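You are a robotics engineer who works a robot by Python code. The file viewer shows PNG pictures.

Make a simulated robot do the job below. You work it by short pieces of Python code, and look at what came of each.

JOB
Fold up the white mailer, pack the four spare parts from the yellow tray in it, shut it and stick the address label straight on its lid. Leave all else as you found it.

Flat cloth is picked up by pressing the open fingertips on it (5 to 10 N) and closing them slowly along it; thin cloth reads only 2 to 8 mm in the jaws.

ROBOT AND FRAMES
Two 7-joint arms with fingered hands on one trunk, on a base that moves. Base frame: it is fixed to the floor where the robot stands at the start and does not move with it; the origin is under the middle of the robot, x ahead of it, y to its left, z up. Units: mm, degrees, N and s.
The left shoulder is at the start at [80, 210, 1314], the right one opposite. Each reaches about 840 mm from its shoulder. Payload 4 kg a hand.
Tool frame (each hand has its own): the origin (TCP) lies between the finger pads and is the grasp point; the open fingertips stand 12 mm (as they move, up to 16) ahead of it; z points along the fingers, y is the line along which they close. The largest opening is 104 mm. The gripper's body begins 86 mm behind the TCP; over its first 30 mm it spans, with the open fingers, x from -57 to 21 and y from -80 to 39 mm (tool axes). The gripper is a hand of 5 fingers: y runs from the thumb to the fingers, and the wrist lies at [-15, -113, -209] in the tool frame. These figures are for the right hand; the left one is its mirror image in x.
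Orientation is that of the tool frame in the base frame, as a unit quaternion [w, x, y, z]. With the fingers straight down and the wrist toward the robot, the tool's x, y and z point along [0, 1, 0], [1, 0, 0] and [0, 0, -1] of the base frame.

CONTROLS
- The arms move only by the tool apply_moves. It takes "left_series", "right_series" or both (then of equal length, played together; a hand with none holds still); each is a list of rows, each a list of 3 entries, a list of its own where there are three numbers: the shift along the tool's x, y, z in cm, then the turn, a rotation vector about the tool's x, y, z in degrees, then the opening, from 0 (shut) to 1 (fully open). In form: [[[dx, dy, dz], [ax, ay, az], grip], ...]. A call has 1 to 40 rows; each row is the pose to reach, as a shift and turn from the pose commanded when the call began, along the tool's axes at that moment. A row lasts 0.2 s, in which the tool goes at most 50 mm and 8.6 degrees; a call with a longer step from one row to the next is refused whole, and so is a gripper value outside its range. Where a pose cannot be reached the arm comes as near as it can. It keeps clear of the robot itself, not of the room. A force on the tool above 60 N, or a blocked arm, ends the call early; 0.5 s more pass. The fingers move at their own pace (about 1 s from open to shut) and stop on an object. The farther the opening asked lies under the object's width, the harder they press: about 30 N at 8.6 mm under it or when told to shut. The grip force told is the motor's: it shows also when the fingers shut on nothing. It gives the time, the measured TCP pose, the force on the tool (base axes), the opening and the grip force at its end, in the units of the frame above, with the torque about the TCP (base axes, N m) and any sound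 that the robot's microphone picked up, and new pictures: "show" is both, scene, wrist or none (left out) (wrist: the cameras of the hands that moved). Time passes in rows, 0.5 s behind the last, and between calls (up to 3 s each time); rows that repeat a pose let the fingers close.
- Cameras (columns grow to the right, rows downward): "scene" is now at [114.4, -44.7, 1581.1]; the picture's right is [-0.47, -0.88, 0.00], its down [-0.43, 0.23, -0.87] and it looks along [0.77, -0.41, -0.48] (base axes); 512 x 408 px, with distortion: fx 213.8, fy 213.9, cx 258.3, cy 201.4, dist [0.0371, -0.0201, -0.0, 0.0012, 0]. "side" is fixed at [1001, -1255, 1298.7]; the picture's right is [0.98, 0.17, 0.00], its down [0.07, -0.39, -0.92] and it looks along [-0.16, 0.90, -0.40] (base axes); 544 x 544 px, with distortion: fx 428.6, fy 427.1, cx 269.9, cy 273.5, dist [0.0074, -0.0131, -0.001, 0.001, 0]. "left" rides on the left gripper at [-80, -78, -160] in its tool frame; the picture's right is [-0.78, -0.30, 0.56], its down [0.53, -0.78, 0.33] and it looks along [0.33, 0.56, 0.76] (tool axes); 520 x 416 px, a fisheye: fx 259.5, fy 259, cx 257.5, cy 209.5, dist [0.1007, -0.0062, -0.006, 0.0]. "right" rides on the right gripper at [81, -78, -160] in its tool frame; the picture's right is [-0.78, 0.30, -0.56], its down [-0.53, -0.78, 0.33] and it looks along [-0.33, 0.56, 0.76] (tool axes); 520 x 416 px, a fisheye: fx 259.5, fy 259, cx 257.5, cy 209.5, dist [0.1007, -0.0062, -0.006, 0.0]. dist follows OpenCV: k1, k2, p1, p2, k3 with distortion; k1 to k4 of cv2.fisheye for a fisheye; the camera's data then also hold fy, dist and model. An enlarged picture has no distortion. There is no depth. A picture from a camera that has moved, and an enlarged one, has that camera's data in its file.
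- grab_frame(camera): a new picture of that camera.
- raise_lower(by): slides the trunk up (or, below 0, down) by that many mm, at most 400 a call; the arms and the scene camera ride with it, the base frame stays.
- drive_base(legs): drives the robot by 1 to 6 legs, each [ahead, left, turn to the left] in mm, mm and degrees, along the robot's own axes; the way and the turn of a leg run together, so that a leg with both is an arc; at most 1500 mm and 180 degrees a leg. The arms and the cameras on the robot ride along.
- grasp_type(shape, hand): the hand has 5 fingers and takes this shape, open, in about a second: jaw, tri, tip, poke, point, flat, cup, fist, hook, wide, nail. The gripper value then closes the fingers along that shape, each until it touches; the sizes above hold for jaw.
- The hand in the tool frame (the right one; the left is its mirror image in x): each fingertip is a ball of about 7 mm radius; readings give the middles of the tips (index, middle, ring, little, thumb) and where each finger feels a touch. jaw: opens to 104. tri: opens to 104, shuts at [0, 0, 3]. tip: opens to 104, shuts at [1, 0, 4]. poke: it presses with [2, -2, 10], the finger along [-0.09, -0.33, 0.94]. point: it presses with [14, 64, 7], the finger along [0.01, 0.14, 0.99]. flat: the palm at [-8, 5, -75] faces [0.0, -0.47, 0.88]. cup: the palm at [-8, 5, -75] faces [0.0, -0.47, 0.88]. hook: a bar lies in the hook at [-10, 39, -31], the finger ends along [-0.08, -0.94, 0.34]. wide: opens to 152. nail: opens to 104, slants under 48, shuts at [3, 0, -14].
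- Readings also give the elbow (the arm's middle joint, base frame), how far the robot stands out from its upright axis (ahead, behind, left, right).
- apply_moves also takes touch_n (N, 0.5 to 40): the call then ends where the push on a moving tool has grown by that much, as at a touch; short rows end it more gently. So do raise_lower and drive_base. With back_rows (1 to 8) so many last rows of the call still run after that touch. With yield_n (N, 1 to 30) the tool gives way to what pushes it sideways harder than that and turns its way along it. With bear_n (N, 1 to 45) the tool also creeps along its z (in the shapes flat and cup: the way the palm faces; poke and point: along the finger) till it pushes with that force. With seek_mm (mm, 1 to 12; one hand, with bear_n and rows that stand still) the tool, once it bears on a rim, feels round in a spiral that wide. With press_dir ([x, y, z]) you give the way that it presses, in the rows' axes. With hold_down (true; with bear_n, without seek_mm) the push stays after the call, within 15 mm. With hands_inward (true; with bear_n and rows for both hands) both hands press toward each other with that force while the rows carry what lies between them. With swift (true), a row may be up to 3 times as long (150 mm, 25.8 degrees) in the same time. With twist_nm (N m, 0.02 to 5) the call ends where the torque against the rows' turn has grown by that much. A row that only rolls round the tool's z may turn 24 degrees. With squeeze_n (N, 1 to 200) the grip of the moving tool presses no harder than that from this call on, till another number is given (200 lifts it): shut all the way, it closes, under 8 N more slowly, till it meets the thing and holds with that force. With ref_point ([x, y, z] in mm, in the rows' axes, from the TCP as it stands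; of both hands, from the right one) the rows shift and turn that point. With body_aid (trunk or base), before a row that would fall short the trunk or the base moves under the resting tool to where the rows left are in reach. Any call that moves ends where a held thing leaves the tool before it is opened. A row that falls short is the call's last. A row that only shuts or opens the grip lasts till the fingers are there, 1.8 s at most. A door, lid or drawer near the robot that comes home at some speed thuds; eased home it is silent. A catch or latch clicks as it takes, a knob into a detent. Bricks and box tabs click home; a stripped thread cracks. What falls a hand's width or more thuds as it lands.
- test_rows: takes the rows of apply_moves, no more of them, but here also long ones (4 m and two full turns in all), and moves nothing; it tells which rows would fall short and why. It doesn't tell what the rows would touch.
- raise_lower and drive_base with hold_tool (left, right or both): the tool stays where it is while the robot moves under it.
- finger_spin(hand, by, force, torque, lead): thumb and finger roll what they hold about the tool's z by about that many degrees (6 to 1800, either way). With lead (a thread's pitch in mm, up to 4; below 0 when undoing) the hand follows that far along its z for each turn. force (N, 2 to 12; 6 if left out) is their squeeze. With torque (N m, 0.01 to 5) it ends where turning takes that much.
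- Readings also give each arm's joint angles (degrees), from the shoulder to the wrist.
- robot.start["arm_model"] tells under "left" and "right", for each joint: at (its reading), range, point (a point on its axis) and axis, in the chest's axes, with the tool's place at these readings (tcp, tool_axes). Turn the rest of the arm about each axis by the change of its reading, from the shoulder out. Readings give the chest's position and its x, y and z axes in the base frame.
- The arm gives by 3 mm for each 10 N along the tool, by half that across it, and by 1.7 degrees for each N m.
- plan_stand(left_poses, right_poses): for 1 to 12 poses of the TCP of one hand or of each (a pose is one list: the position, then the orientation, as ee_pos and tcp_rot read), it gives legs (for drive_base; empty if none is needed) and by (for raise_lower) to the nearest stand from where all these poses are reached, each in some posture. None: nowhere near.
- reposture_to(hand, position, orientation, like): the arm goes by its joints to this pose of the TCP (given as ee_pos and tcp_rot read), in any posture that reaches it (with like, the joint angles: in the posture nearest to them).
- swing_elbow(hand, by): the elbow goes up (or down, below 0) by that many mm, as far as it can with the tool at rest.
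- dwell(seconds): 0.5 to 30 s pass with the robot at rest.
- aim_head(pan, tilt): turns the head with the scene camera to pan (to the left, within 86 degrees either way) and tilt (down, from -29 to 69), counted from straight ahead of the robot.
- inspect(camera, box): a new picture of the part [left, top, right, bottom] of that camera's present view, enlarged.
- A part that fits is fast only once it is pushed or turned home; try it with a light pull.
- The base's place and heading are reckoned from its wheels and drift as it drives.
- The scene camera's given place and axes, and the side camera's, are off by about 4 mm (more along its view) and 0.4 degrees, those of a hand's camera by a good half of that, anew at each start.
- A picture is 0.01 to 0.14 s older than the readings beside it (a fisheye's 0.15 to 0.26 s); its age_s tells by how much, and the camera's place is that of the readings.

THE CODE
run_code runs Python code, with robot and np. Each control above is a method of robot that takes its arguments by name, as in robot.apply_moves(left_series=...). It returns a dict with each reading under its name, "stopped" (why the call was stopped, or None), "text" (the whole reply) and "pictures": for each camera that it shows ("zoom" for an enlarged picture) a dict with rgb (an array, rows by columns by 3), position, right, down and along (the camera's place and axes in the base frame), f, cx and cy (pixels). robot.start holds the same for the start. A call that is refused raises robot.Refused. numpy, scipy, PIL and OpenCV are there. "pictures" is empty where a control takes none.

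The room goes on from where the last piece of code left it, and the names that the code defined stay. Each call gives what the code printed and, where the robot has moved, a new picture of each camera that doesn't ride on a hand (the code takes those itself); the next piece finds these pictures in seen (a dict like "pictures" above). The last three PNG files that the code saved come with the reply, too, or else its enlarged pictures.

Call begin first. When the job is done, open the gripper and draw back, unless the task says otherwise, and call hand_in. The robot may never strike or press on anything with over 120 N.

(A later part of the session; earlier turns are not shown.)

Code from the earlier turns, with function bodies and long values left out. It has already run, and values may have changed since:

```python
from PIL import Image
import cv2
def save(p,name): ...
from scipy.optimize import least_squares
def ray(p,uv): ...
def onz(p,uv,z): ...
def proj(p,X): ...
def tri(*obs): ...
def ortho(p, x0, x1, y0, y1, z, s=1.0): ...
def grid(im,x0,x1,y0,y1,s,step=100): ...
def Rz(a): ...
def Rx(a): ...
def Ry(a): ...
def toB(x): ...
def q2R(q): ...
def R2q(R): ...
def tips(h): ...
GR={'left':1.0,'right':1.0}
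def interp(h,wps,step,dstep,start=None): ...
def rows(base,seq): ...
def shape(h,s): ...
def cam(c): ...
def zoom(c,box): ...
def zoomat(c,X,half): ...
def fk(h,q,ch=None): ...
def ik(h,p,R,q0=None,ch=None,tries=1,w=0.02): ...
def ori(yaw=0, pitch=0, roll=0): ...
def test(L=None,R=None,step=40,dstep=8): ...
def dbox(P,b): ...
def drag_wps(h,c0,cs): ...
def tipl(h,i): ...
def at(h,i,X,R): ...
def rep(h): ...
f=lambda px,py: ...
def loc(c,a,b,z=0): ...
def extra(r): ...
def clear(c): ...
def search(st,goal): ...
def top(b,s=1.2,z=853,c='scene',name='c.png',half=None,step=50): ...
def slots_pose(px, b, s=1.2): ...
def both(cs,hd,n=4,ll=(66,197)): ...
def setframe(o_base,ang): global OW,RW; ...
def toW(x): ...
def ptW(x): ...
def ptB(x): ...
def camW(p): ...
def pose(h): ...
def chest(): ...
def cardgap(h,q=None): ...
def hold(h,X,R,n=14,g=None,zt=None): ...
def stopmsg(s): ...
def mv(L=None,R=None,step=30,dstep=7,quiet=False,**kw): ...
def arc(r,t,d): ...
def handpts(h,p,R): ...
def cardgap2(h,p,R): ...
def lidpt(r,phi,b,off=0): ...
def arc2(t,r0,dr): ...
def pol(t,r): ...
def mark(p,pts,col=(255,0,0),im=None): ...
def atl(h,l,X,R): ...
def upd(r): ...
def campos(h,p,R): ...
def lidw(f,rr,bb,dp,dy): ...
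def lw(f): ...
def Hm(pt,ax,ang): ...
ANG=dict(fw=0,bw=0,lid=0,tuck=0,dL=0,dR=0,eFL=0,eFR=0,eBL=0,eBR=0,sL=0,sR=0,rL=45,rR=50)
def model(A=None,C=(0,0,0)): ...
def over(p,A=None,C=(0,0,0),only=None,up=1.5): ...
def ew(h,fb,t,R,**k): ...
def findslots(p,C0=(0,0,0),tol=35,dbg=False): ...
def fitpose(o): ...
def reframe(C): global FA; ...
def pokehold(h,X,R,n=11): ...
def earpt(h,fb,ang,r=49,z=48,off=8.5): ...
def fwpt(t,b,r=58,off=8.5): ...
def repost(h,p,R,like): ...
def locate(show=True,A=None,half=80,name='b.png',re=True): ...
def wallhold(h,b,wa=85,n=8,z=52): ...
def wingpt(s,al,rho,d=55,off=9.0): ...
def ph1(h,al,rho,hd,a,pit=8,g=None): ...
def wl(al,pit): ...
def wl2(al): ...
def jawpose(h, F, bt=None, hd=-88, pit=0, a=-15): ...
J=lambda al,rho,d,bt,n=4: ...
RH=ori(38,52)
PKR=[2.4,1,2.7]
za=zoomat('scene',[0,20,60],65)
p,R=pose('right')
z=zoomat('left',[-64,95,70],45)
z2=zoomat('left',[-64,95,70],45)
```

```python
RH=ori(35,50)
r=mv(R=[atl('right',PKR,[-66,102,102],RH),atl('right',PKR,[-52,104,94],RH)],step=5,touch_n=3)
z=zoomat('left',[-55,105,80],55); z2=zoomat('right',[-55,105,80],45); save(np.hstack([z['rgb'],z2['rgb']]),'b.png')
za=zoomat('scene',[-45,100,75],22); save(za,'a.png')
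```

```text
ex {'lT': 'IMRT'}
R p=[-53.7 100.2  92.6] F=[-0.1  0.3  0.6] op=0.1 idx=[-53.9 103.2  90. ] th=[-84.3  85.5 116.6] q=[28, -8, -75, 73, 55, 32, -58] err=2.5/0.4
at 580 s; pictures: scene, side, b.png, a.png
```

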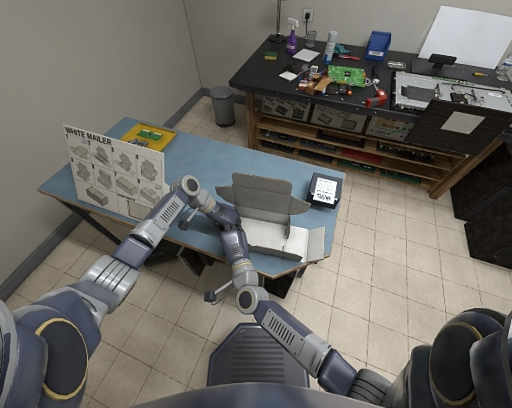

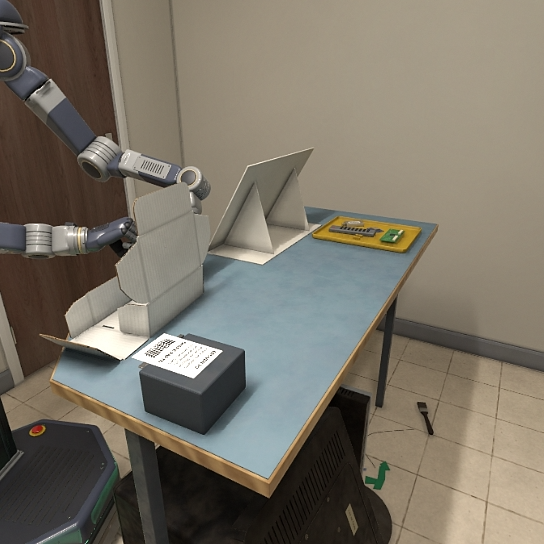

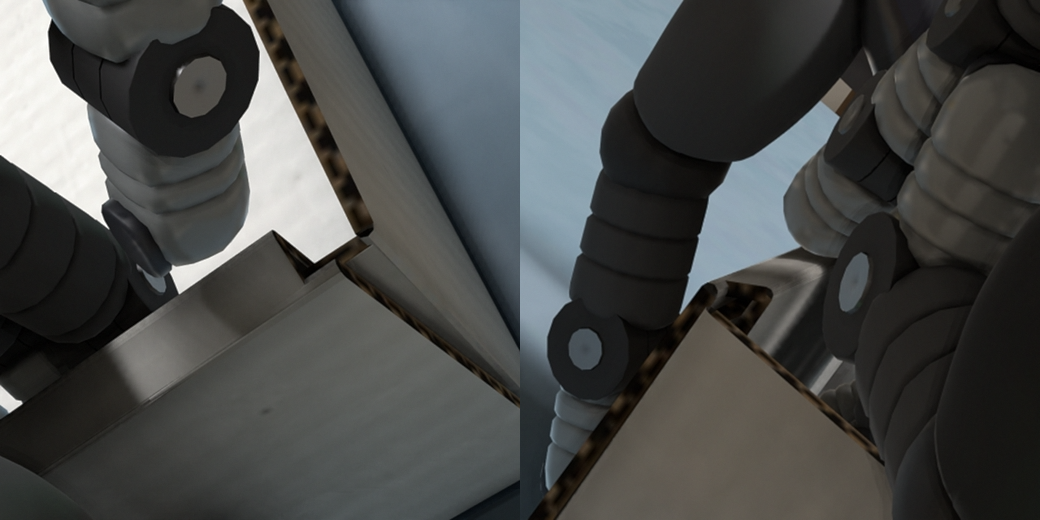

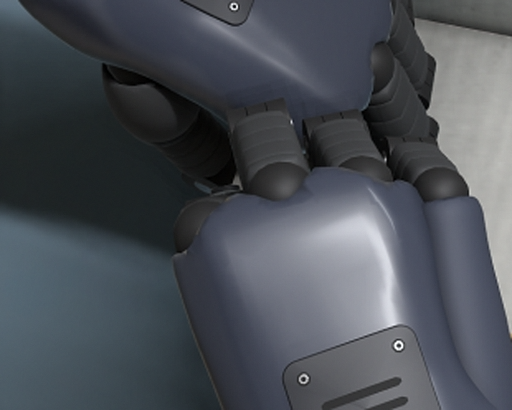

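```python
r=mv(L=[(None,None,0,5)],bear_n=4,squeeze_n=7,hold_down=True,quiet=True)
p,R=pose('right')
r=mv(R=[(p+[-1.5,2.5,-1],R),(p+[-1.5,2.5,-12],R)],step=1.5,touch_n=3)
p,R=pose('right'); pd=(R.T@np.array([0,0,-1.])).tolist()
r=mv(R=[(None,None,None,8)],bear_n=12,press_dir=pd)
z=zoomat('left',[-55,105,80],55); z2=zoomat('right',[-55,105,80],45); save(np.hstack([z['rgb'],z2['rgb']]),'b.png')
```

```text
ex {'lT': 'IMRT'}
  STOP stopped in row 11 (right hand): the force on the tool changed by as much as was asked of 11
R p=[-55.2 102.4  85.6] F=[ 0.1  0.3 -0.1] op=0.1 idx=[-52.3 106.8  85.4] th=[-85.8  87.8 109.7] q=[31, -6, -80, 71, 57, 34, -58] err=4.9/0.1
  ex {'lT': 'IMRT', 'rT': 'I'}
R p=[-55.2 105.3  80.4] F=[-1.1  3.  12.6] op=0.1 idx=[-52.4 110.3  81.2] th=[-85.9  90.5 104.2] q=[36, -5, -87, 69, 58, 36, -56] err=6.0/0.5
at 586 s; pictures: scene, side, b.png
```

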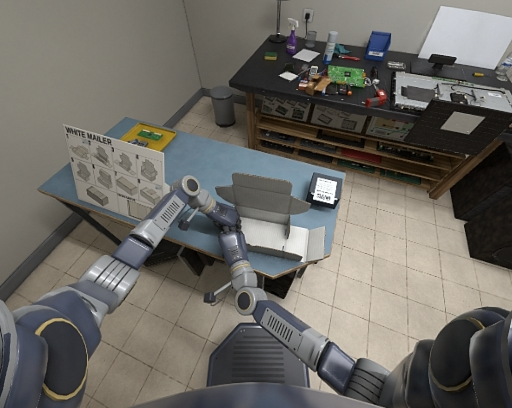

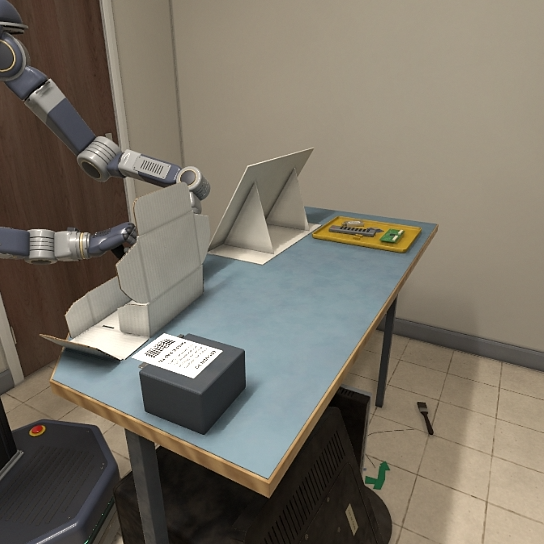

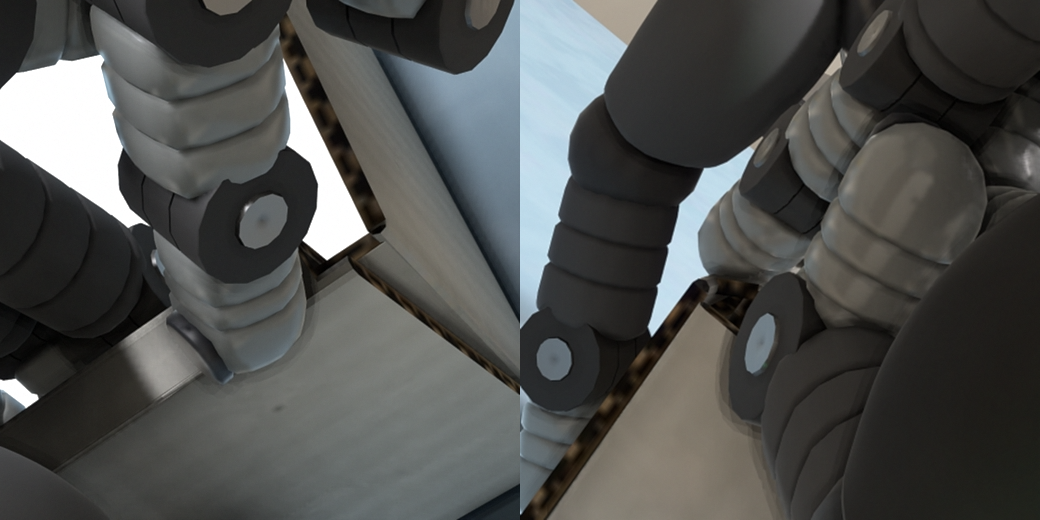

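```python
p,R=pose('right')
r=mv(R=[(p+[0,0,13],R),(p+[1,-7.5,13],R)],step=4)
p,R=pose('right')
r=mv(R=[(p+[0,0,-12],R)],step=1.5,touch_n=3)
r=mv(R=[(None,None,None,8)],bear_n=12,press_dir=pd)
z=zoomat('left',[-55,105,80],55); z2=zoomat('right',[-55,105,80],45); save(np.hstack([z['rgb'],z2['rgb']]),'b.png')
```

```text
ex {'lT': 'IMRT'}
R p=[-52.7  95.5  86.4] F=[-0.2 -0.  -0.2] op=0.1 idx=[-57.1  96.   81.6] th=[-83.2  81.  110.7] q=[25, -8, -71, 73, 53, 31, -56] err=7.5/0.7
  ex {'lT': 'IMRT', 'rT': 'I'}
  STOP stopped in row 5 (right hand): the force on the tool changed by as much as was asked of 8
R p=[-54.3  95.   83.9] F=[-1.  -1.4  1.7] op=0.1 idx=[-52.8  98.6  82.9] th=[-84.7  80.4 108.2] q=[26, -8, -72, 72, 53, 32, -56] err=9.6/0.0
  ex {'lT': 'IMRT', 'rT': 'I'}
R p=[-54.3  96.2  79.5] F=[-3.5 -1.7 11.7] op=0.1 idx=[-50.8 100.5  80. ] th=[-84.9  81.3 103.4] q=[26, -6, -75, 70, 54, 34, -54] err=4.6/0.7
at 592 s; pictures: scene, side, b.png
```

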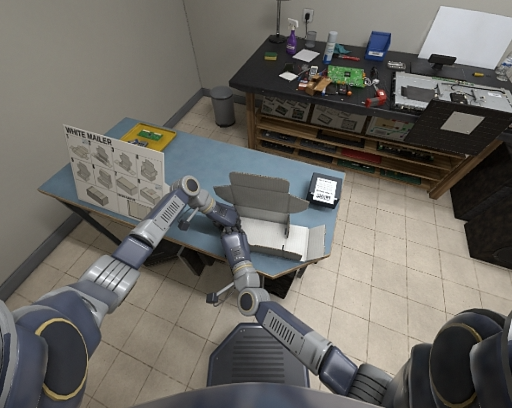

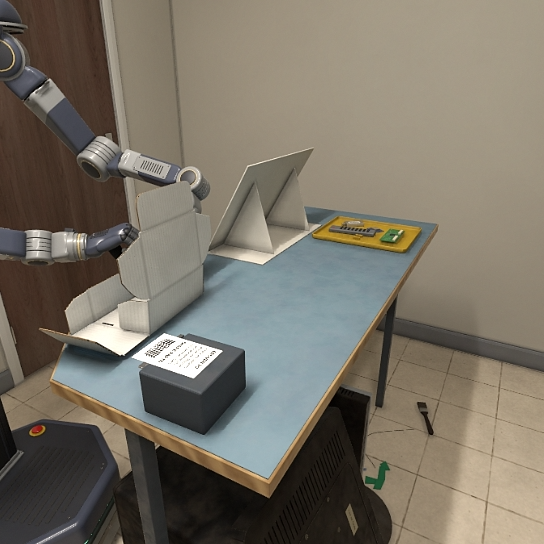

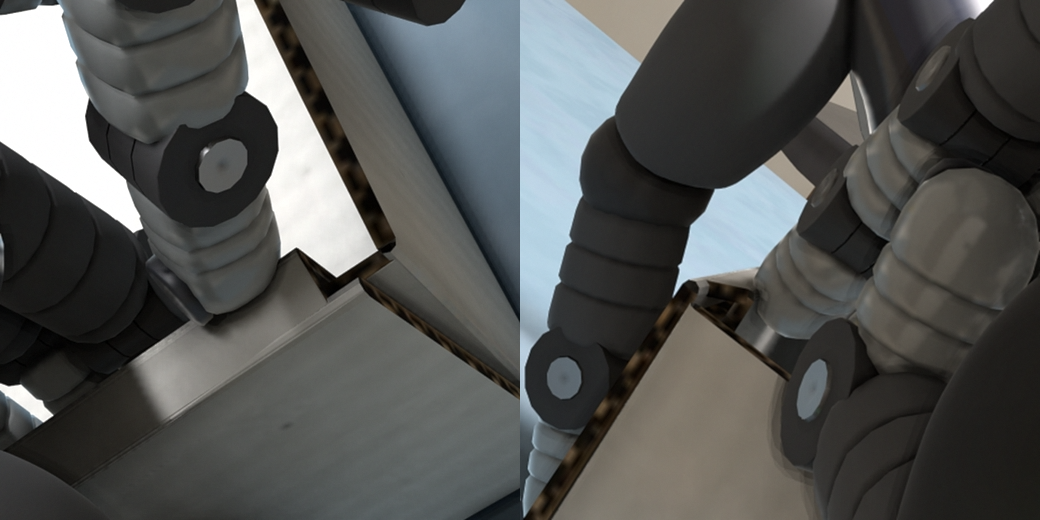

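```python
r=mv(R=[(None,None,None,10)],bear_n=22,press_dir=pd,hold_down=True)
print([l for l in r['text'].split('\n') if not l.startswith(('right_','left_','chest','trunk','robot','stands','head'))])
z=zoomat('left',[-55,105,80],55); z2=zoomat('right',[-55,105,80],45); save(np.hstack([z['rgb'],z2['rgb']]),'b.png')
print(rep('left'))
```

```text
ex {'lT': 'IMRT', 'rT': 'I', 'heard': 'click, click'}
R p=[-51.7  95.3  78.1] F=[ 0.  -0.9 24.3] op=0.1 idx=[-50.3  98.2  76.6] th=[-82.8  80.3 101.5] q=[27, -5, -77, 69, 55, 37, -53] err=3.1/1.1
['t: 594.3', "right joints allow a turn about the tool's z of: [240.0, -30.0]", 'heard: click, click']
L p=[-15.3 107.9  20.4] F=[ 1.4 -0.2  3.9] op=11.9 idx=[-20.3  96.8  16.2] th=[-16.8 117.5  17.9] q=[29, 38, -58, 54, 70, -79, -94]
at 594 s; pictures: scene, side, b.png
```

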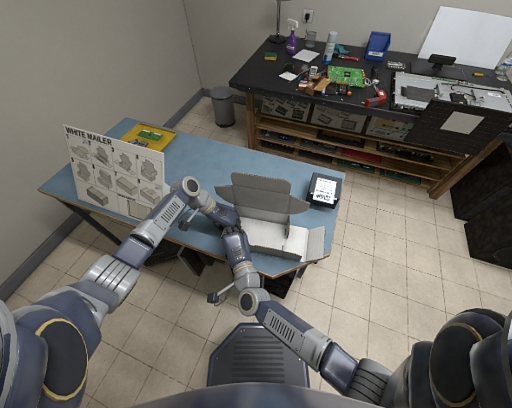

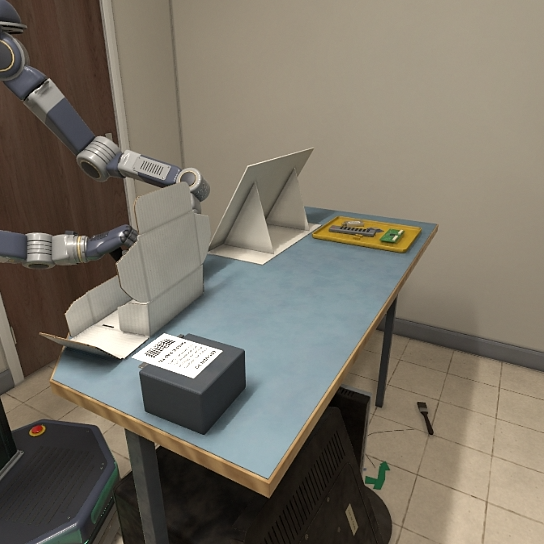

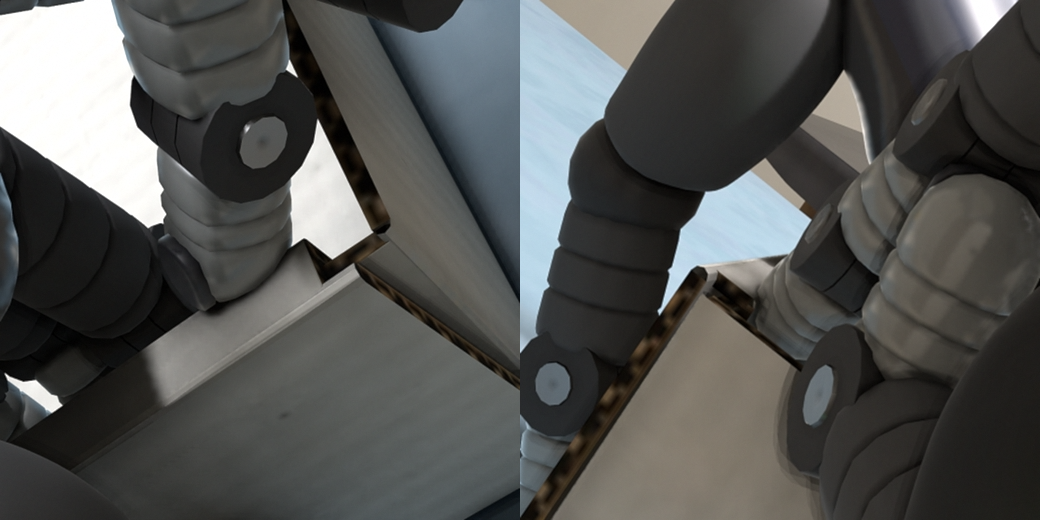

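```python
p,R=pose('right')
r=mv(R=[(p+[0,0,25],R),(p+[-30,-20,45],R),([-130,-60,150],ori(35,35))],quiet=True)
p,R=pose('left')
r=mv(L=[(p+[0,0,2],R,0.2,3),(p+[0,-2,3],R,0.42,4),(None,None,None,2)],squeeze_n=200)
r=mv(L=[(p+[0,0,95],R),([-60,200,170],ori(-50,10))],step=20,quiet=True)
mv(R=[([-110,-180,160],ori(40,20))],quiet=True)
ANG.update(sL=90,rL=180,eFL=90,eBL=90,bw=87,fw=86)
za=zoomat('scene',[0,0,40],65); print(findslots(za)); save(over(za),'a.png')
z=zoomat('right',[0,102,20],50); save(z,'b.png')
```

```text
R p=[-129.6  -57.7  142.4] F=[0.6 0.  0.6] op=0.1 idx=[-129.4  -53.8  140.1] th=[-153.5  -67.6  175. ] q=[6, -47, -25, 116, 38, -5, -59] err=8.0/1.4
L p=[-16.3 106.3  18.9] F=[-0.4 -0.6 -0.2] op=41.4 idx=[-21.3  77.3  14.8] th=[-16.7 135.6  15.9] q=[29, 38, -58, 55, 70, -79, -93] err=4.7/0.2
[]
at 605 s; pictures: scene, side, a.png, b.png
```

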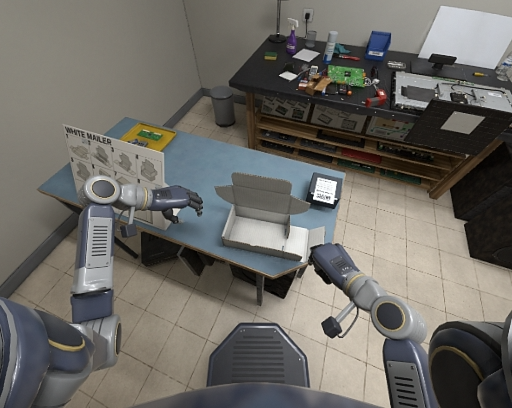

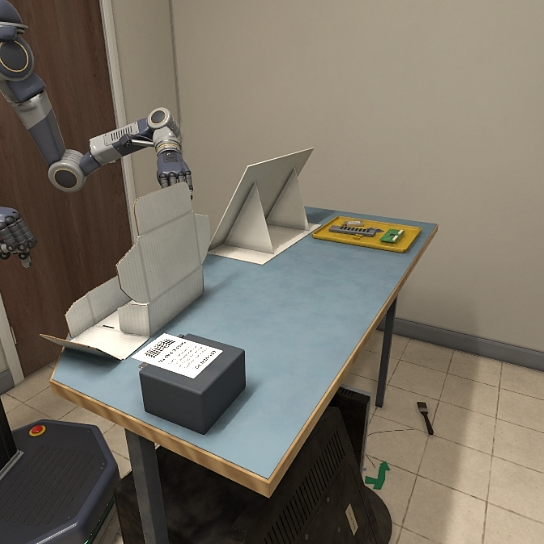

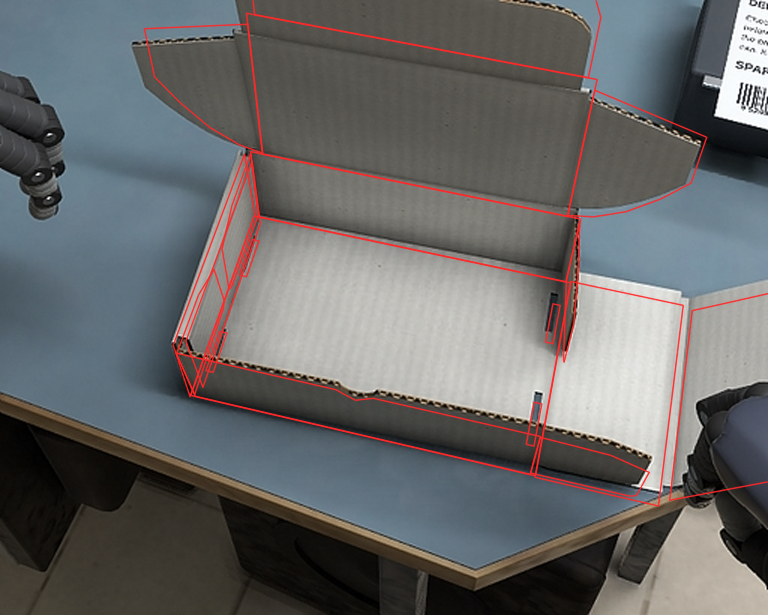

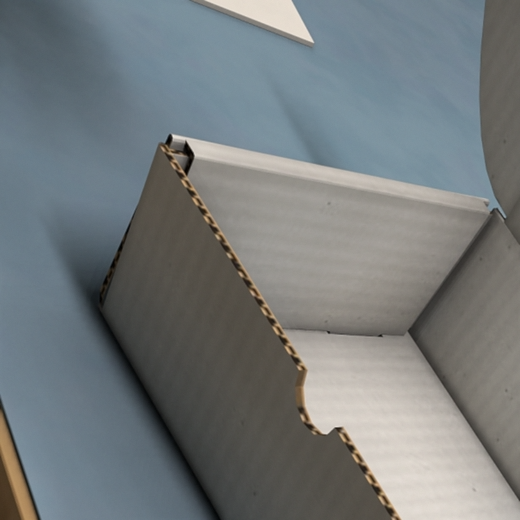

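```python
def findslots(p,C0=(0,0,0),tol=35,thr=0.2):
    b=(-130,130,-170,170); s=3
    im=ortho(p,*b,2.0,s).astype(np.float32); g=im[...,0]
    bg=cv2.morphologyEx(g,cv2.MORPH_CLOSE,np.ones((27,27),np.uint8)); out={}
    for th in(0.38,0.3,0.22,0.16):
        m=((bg-g)>th*bg)&(bg>70)
        n,lab,stt,cen=cv2.connectedComponentsWithStats(m.astype(np.uint8))
        for i in range(1,n):
            if stt[i,4]<250: continue
            ys,xs=np.nonzero(lab==i)
            (cx,cy),(w_,h_),an=cv2.minAreaRect(np.c_[xs,ys].astype(np.float32)); L,Wd=max(w_,h_)/s,min(w_,h_)/s
            if 25<L<32 and 2<Wd<7.5:
                X=np.array([b[1]-cy/s,b[3]-cx/s])
                d,k=min([(np.linalg.norm(X-loc(C0,a_,b_)[:2]),(a_,b_)) for a_ in(-35,35) for b_ in(-102.4,102.4)])
                if d<tol and k not in out: out[k]=X
    return list(out.items())
za=zoomat('scene',[0,0,30],55); print(findslots(za)); save(cv2.resize(za['rgb'],None,fx=2,fy=2,interpolation=cv2.INTER_CUBIC),'a.png')
zb=zoomat('side',[0,-100,30],60); save(zb,'b.png')
```

```text
[]
at 605 s; pictures: a.png, b.png
```

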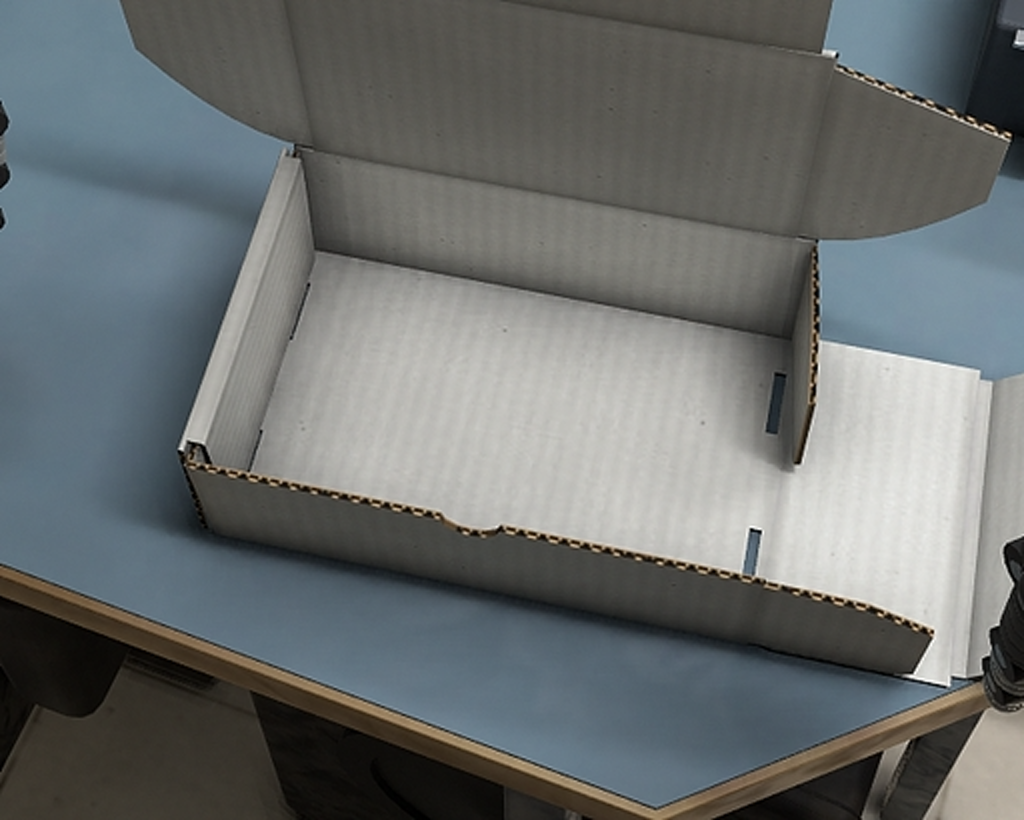

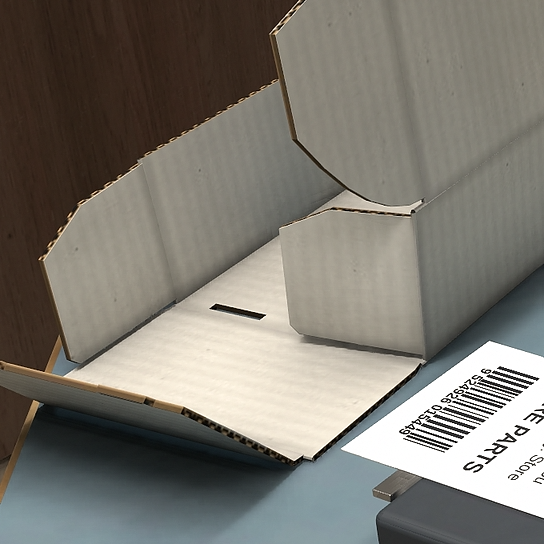

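```python
def fitm(obs,names=(),C0=(0,0,0)):
    # obs: (pic, uv, spec) spec: 3-vector in box frame or (panel,index)
    def f(x):
        A=dict(zip(names,x[3:])); M=model(A,x[:3]); e=[]
        for p,uv,s in obs:
            X=M[s[0]][s[1]] if isinstance(s[0],str) else loc(x[:3],*s)
            e+=list((proj(p,X)-uv)/p['f']*np.linalg.norm(X-p['position']))
        return np.array(e)
    s=least_squares(f,np.r_[C0,[ANG[n] for n in names]])
    print('C',s.x[:3].round(2),dict(zip(names,s.x[3:].round(1))),'res',np.abs(s.fun).max().round(1))
    return tuple(s.x[:3]),dict(zip(names,s.x[3:]))
h=lambda x,y:np.array([x,y])/2-0.25
C,A=fitm([(za,h(776,403),(35,-102.4,2.5)),(za,h(315,251),(65.5,101,3)),(za,h(309,284),(49,100,3)),(za,h(291,339),(21,100,3)),(za,h(979,370),(68,-182.7,3)),(za,h(950,685),(-68,-182.7,3)),
 (za,h(189,464),('fw',5)),(za,h(817,240),('bw',1)),(za,h(836,54),('lid',1)),(za,h(932,632),('eFR',3)),(za,h(798,463),('eBR',2))],('fw','bw','lid','eFR','eBR'))
```

```text
C [4.4 1.2 1.5] {'fw': np.float64(86.0), 'bw': np.float64(86.9), 'lid': np.float64(6.8), 'eFR': np.float64(-0.1), 'eBR': np.float64(81.8)} res 1.3
at 605 s; pictures: none, as the robot has not moved
```

```python
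SCOFF=np.array([3.5,0.5,0])
def fixcam(c,p):
    p=dict(p)
    if c=='scene': p['position']=np.array(p['position'])+SCOFF
    return camW(p)
def cam(c): return fixcam(c,robot.grab_frame(camera=c)['pictures'][c])
def zoom(c,box): return fixcam(c,robot.inspect(camera=c,box=[int(round(b)) for b in box])['pictures']['zoom'])
reframe((C[0]+3.4,C[1]+1.1,C[2])); ANG.update(fw=86,bw=87,lid=6,eBR=82,eFR=0)
def wallhold(h,b,wa=86,n=8,z=52):
    k='L' if h=='left' else 'R'; R=ori(-3 if h=='left' else 3,90-wa); X=np.array([-67-z/np.tan(np.radians(wa))-1.5,b,z])
    mv(**{k:[(X+[-6,0,65],R,0.4)]},quiet=True)
    mv(**{k:[(X,R,0.4)]},step=12,touch_n=4,quiet=True)
    mv(**{k:[(X,R,0.12,4),(X,R,0,2),(X,R,0,3)]},squeeze_n=22,quiet=True)
    return mv(**{k:[(None,None,0,7)]},bear_n=n,hold_down=True)
mv(L=[([-85,90,170],ori(-10,5),0.4)],quiet=True)
wallhold('left',32)
shape('right','tip'); mv(R=[(None,None,0.85,3),(None,None,0.85,2)],quiet=True)
RR=ori(15,25)
mv(R=[at('right',0,[20,-100,180],RR),at('right',0,[48,-85,180],RR)],quiet=True)
mv(R=[at('right',0,[100,-85,174],RR)],step=8,touch_n=4)
mv(R=[at('right',0,[20,-100,180],RR)],step=15,quiet=True)
RR=ori(58,0)
mv(R=[at('right',0,[-105,-165,140],RR),at('right',0,[-92,-155,50],RR)],quiet=True)
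za=zoomat('scene',[0,0,60],70); print(findslots(za)); save(over(za),'a.png')
```

```text
ex {'lT': 'IMRT'}
L p=[-72.   33.3  49.7] F=[-2.3  1.2  7.2] op=0.9 idx=[-65.1  27.1  46.2] th=[-77.5  32.8  48.4] q=[52, -23, -58, 101, -11, -47, -14] err=1.9/0.4
  ex {'lT': 'IMRT', 'rT': 'I'}
R p=[ 56.  -98.8 161.1] F=[-0.7 -0.7  0.6] op=91.0 idx=[105.2 -85.2 181.5] th=[  11.9 -110.7  136. ] q=[44, -8, -58, 107, -20, -42, 14] err=2.5/0.4
[((35, -102.4), array([ 48.5, -89.5]))]
at 629 s; pictures: scene, side, a.png
```

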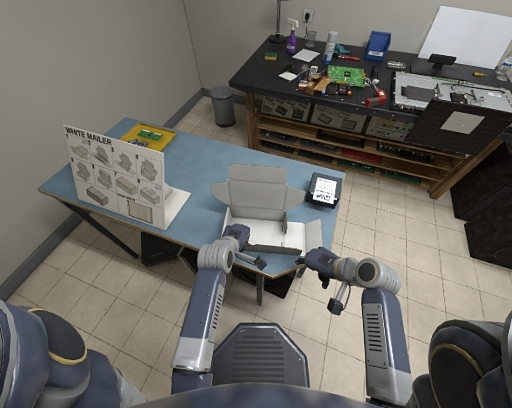

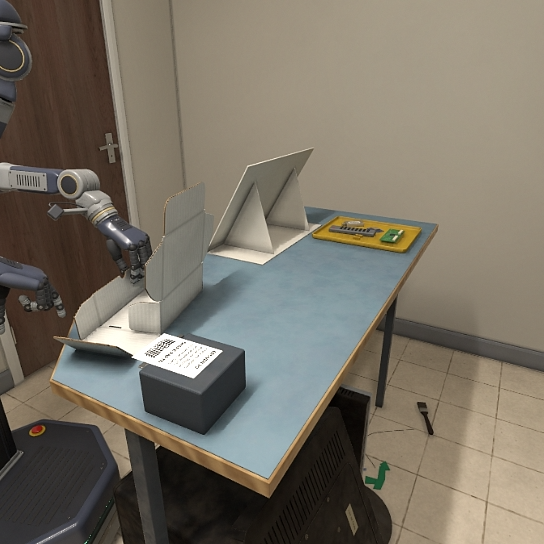

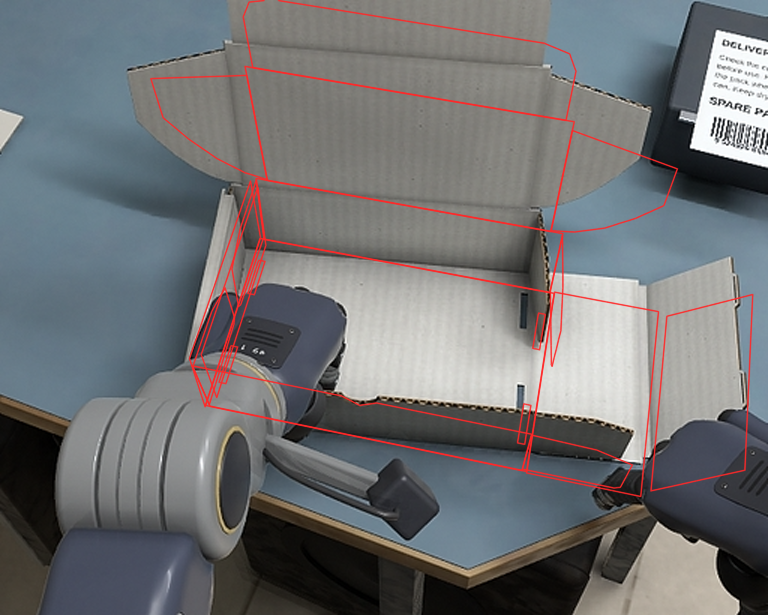

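```python
import inspect as _insp
print(ANG)
for h_ in ('left','right'): print(h_, pose(h_)[0], GR[h_] if isinstance(GR,dict) else GR)
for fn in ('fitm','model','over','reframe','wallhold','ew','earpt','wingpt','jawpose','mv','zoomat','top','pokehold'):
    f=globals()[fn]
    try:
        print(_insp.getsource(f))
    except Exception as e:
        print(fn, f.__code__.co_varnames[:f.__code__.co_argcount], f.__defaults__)
za=zoomat('scene',np.array([0,0,30.]),260)
save(za,'za.png')
```

```text
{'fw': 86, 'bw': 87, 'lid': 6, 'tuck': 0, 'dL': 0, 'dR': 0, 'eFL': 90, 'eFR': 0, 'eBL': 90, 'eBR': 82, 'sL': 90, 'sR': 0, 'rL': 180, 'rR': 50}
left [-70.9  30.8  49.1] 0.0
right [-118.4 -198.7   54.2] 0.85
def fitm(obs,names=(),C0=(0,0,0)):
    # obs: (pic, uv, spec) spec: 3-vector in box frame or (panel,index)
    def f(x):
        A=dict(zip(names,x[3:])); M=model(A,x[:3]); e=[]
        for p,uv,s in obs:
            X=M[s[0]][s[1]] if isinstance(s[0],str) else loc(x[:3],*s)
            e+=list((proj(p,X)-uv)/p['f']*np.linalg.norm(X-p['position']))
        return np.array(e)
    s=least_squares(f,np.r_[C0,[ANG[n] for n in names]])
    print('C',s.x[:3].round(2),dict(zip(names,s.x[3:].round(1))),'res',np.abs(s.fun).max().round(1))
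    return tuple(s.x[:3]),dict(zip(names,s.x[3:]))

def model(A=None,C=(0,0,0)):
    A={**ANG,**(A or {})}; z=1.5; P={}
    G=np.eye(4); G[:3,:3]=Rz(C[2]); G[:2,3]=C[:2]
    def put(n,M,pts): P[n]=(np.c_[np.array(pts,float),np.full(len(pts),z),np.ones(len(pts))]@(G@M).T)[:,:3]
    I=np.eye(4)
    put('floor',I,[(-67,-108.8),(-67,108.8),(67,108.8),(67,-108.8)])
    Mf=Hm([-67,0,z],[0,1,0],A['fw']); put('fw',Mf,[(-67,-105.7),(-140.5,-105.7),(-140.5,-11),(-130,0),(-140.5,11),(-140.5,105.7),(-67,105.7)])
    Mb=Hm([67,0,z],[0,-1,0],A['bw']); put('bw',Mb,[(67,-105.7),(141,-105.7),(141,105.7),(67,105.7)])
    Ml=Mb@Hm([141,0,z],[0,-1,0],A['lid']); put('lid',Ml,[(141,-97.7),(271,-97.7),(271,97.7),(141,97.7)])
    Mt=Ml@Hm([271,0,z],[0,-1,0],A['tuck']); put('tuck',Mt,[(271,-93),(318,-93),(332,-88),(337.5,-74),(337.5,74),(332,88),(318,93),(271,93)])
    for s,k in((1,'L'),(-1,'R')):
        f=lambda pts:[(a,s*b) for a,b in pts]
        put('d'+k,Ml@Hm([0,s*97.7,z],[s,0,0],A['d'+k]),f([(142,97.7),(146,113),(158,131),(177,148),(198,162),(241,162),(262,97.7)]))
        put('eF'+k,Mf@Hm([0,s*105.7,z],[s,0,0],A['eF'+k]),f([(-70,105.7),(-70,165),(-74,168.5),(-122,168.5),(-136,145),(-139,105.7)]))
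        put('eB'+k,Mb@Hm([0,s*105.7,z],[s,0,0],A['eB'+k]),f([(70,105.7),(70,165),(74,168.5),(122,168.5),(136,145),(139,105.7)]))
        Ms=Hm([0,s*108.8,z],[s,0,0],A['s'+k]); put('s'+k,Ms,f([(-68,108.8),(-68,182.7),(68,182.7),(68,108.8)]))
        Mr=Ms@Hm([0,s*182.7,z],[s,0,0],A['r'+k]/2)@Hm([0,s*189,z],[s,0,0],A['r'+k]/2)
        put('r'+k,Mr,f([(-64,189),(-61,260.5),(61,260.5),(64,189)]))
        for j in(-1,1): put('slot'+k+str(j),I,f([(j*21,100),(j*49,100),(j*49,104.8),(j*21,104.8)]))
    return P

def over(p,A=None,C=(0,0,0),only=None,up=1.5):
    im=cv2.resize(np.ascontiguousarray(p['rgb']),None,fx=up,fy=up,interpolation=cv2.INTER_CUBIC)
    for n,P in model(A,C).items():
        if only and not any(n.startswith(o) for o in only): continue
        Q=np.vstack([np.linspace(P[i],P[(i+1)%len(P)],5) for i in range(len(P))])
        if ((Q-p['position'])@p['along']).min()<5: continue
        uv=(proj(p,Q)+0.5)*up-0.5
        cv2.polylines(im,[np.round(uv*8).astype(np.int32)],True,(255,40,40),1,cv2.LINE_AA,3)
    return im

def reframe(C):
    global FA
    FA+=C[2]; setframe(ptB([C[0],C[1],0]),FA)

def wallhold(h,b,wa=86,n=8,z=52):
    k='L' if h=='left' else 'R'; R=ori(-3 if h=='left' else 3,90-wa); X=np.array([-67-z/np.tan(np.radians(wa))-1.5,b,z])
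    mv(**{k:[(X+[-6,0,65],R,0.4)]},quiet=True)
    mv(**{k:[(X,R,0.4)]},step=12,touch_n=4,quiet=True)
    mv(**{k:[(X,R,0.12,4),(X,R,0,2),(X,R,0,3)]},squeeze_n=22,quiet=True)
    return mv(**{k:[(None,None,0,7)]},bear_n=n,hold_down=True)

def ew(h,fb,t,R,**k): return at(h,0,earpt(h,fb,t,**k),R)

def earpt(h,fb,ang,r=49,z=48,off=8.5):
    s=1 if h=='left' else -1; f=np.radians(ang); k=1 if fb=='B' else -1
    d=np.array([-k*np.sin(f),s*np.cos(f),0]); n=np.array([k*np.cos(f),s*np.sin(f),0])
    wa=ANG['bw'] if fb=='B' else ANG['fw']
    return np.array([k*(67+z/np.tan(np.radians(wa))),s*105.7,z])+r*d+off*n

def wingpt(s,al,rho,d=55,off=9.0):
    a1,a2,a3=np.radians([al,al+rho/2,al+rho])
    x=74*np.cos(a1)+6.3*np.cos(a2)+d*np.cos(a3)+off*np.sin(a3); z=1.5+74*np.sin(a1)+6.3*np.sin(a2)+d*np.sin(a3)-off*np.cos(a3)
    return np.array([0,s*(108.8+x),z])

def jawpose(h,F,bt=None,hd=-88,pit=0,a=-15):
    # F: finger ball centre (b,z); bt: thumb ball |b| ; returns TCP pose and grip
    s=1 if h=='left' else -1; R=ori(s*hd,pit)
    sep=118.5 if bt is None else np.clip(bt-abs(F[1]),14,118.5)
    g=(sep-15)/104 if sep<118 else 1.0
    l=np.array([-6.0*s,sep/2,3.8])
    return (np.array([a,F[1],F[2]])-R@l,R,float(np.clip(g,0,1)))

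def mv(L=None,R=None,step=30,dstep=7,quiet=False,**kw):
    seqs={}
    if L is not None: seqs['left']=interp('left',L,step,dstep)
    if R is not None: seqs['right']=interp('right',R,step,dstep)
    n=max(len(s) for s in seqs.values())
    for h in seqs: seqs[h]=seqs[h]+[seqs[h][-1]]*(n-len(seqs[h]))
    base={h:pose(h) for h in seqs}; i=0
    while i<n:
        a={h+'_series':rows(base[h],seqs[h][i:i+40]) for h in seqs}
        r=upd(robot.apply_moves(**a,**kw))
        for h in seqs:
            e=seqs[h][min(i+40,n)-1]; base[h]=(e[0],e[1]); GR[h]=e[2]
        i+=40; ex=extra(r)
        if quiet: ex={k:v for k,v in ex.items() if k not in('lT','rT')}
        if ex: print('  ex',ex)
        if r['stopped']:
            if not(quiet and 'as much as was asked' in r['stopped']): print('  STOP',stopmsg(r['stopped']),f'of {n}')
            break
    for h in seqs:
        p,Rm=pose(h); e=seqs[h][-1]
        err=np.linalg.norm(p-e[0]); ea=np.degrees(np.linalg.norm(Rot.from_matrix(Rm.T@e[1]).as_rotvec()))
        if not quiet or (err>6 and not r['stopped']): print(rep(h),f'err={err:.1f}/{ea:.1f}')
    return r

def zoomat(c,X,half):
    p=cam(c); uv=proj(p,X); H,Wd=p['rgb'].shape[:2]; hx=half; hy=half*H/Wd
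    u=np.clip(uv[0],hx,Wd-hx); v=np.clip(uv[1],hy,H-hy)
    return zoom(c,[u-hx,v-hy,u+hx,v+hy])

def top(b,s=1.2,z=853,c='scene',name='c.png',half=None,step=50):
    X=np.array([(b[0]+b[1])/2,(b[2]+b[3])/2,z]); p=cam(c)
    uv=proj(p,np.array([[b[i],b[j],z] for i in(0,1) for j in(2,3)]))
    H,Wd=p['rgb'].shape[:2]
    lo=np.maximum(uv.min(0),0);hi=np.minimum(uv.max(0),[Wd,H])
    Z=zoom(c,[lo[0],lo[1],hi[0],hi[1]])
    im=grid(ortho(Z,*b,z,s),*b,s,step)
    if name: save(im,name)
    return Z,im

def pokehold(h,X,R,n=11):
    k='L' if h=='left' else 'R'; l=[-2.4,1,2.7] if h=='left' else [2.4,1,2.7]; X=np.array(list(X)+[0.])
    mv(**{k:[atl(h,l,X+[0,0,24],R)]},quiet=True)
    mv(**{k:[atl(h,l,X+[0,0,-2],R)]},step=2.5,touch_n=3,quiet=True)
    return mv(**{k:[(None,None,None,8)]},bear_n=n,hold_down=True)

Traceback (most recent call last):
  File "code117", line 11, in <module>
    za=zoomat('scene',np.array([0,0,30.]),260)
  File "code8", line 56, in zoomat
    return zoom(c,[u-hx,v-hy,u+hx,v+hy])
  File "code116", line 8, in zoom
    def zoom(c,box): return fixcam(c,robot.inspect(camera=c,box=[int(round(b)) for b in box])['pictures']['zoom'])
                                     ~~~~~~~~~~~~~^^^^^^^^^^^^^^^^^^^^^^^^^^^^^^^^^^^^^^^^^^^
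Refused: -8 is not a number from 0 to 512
at 629 s; pictures: none, as the robot has not moved
```

```python
za=zoomat('scene',np.array([0,0,30.]),130)
print(za['rgb'].shape)
Image.fromarray(cv2.resize(np.ascontiguousarray(za['rgb']),None,fx=2,fy=2,interpolation=cv2.INTER_CUBIC)).save('za.png')
Image.fromarray(over(za,None,(5,9,6.7),up=2)).save('zb.png')
save(cam('right'),'zr.png')
```

```text
(410, 512, 3)
at 629 s; pictures: za.png, zb.png, zr.png
```

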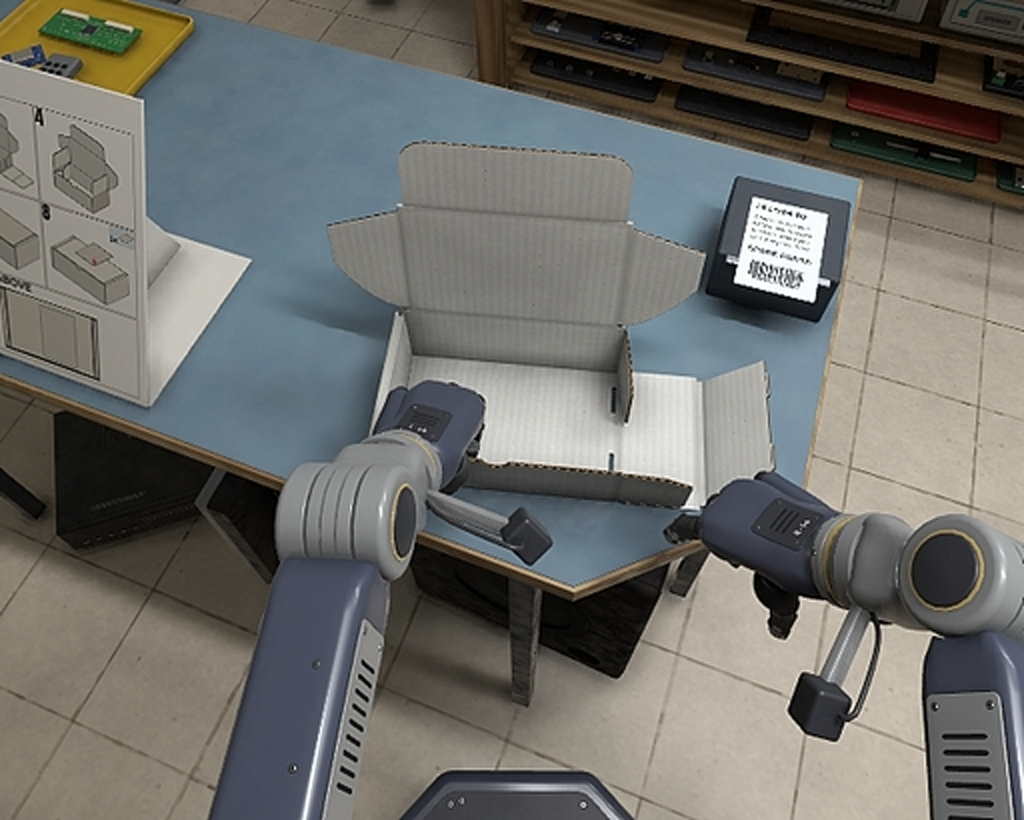

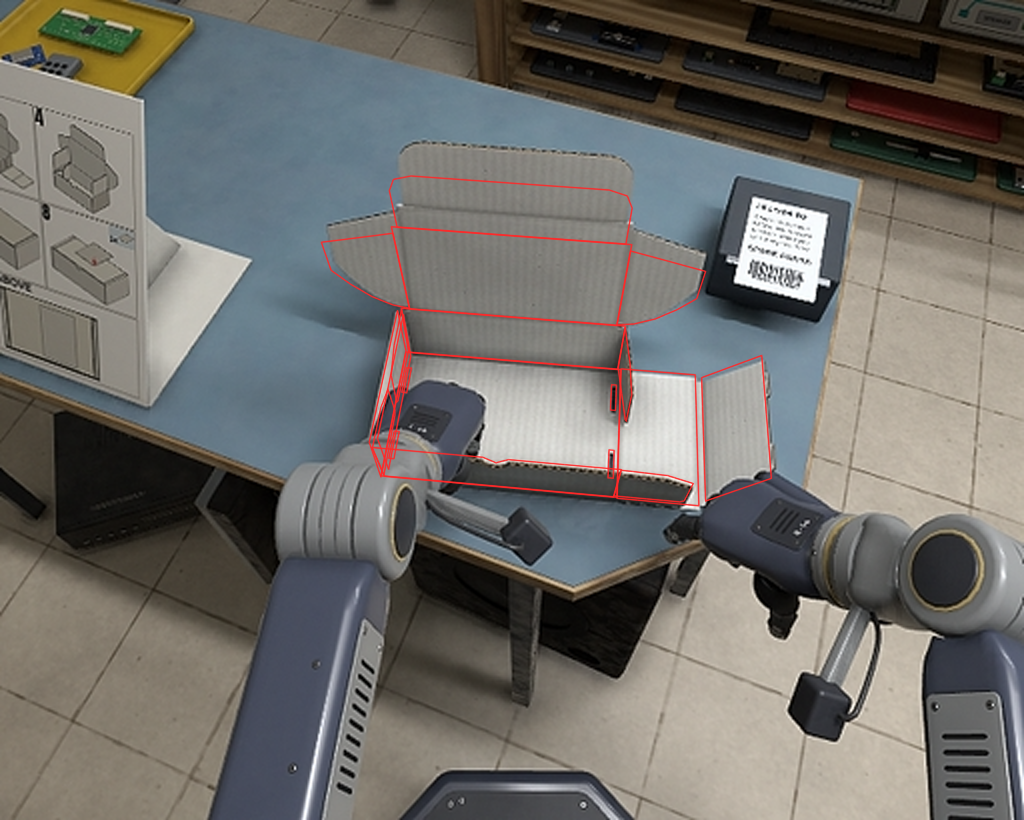

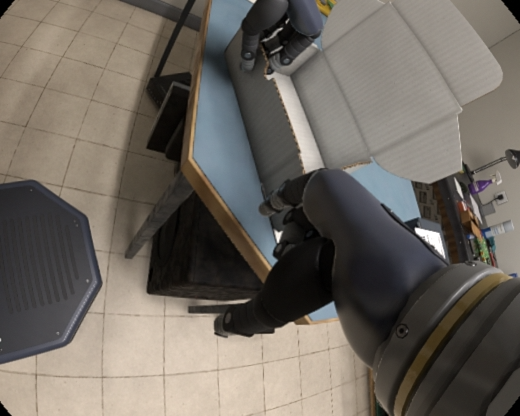

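```python
za=zoomat('scene',np.array([10,-60,50.]),66)
Image.fromarray(cv2.resize(np.ascontiguousarray(za['rgb']),None,fx=2,fy=2,interpolation=cv2.INTER_CUBIC)).save('za.png')
Image.fromarray(over(za,{'lid':-8},(4,9,6.5),up=2)).save('zb.png')
```

```text
at 629 s; pictures: za.png, zb.png
```

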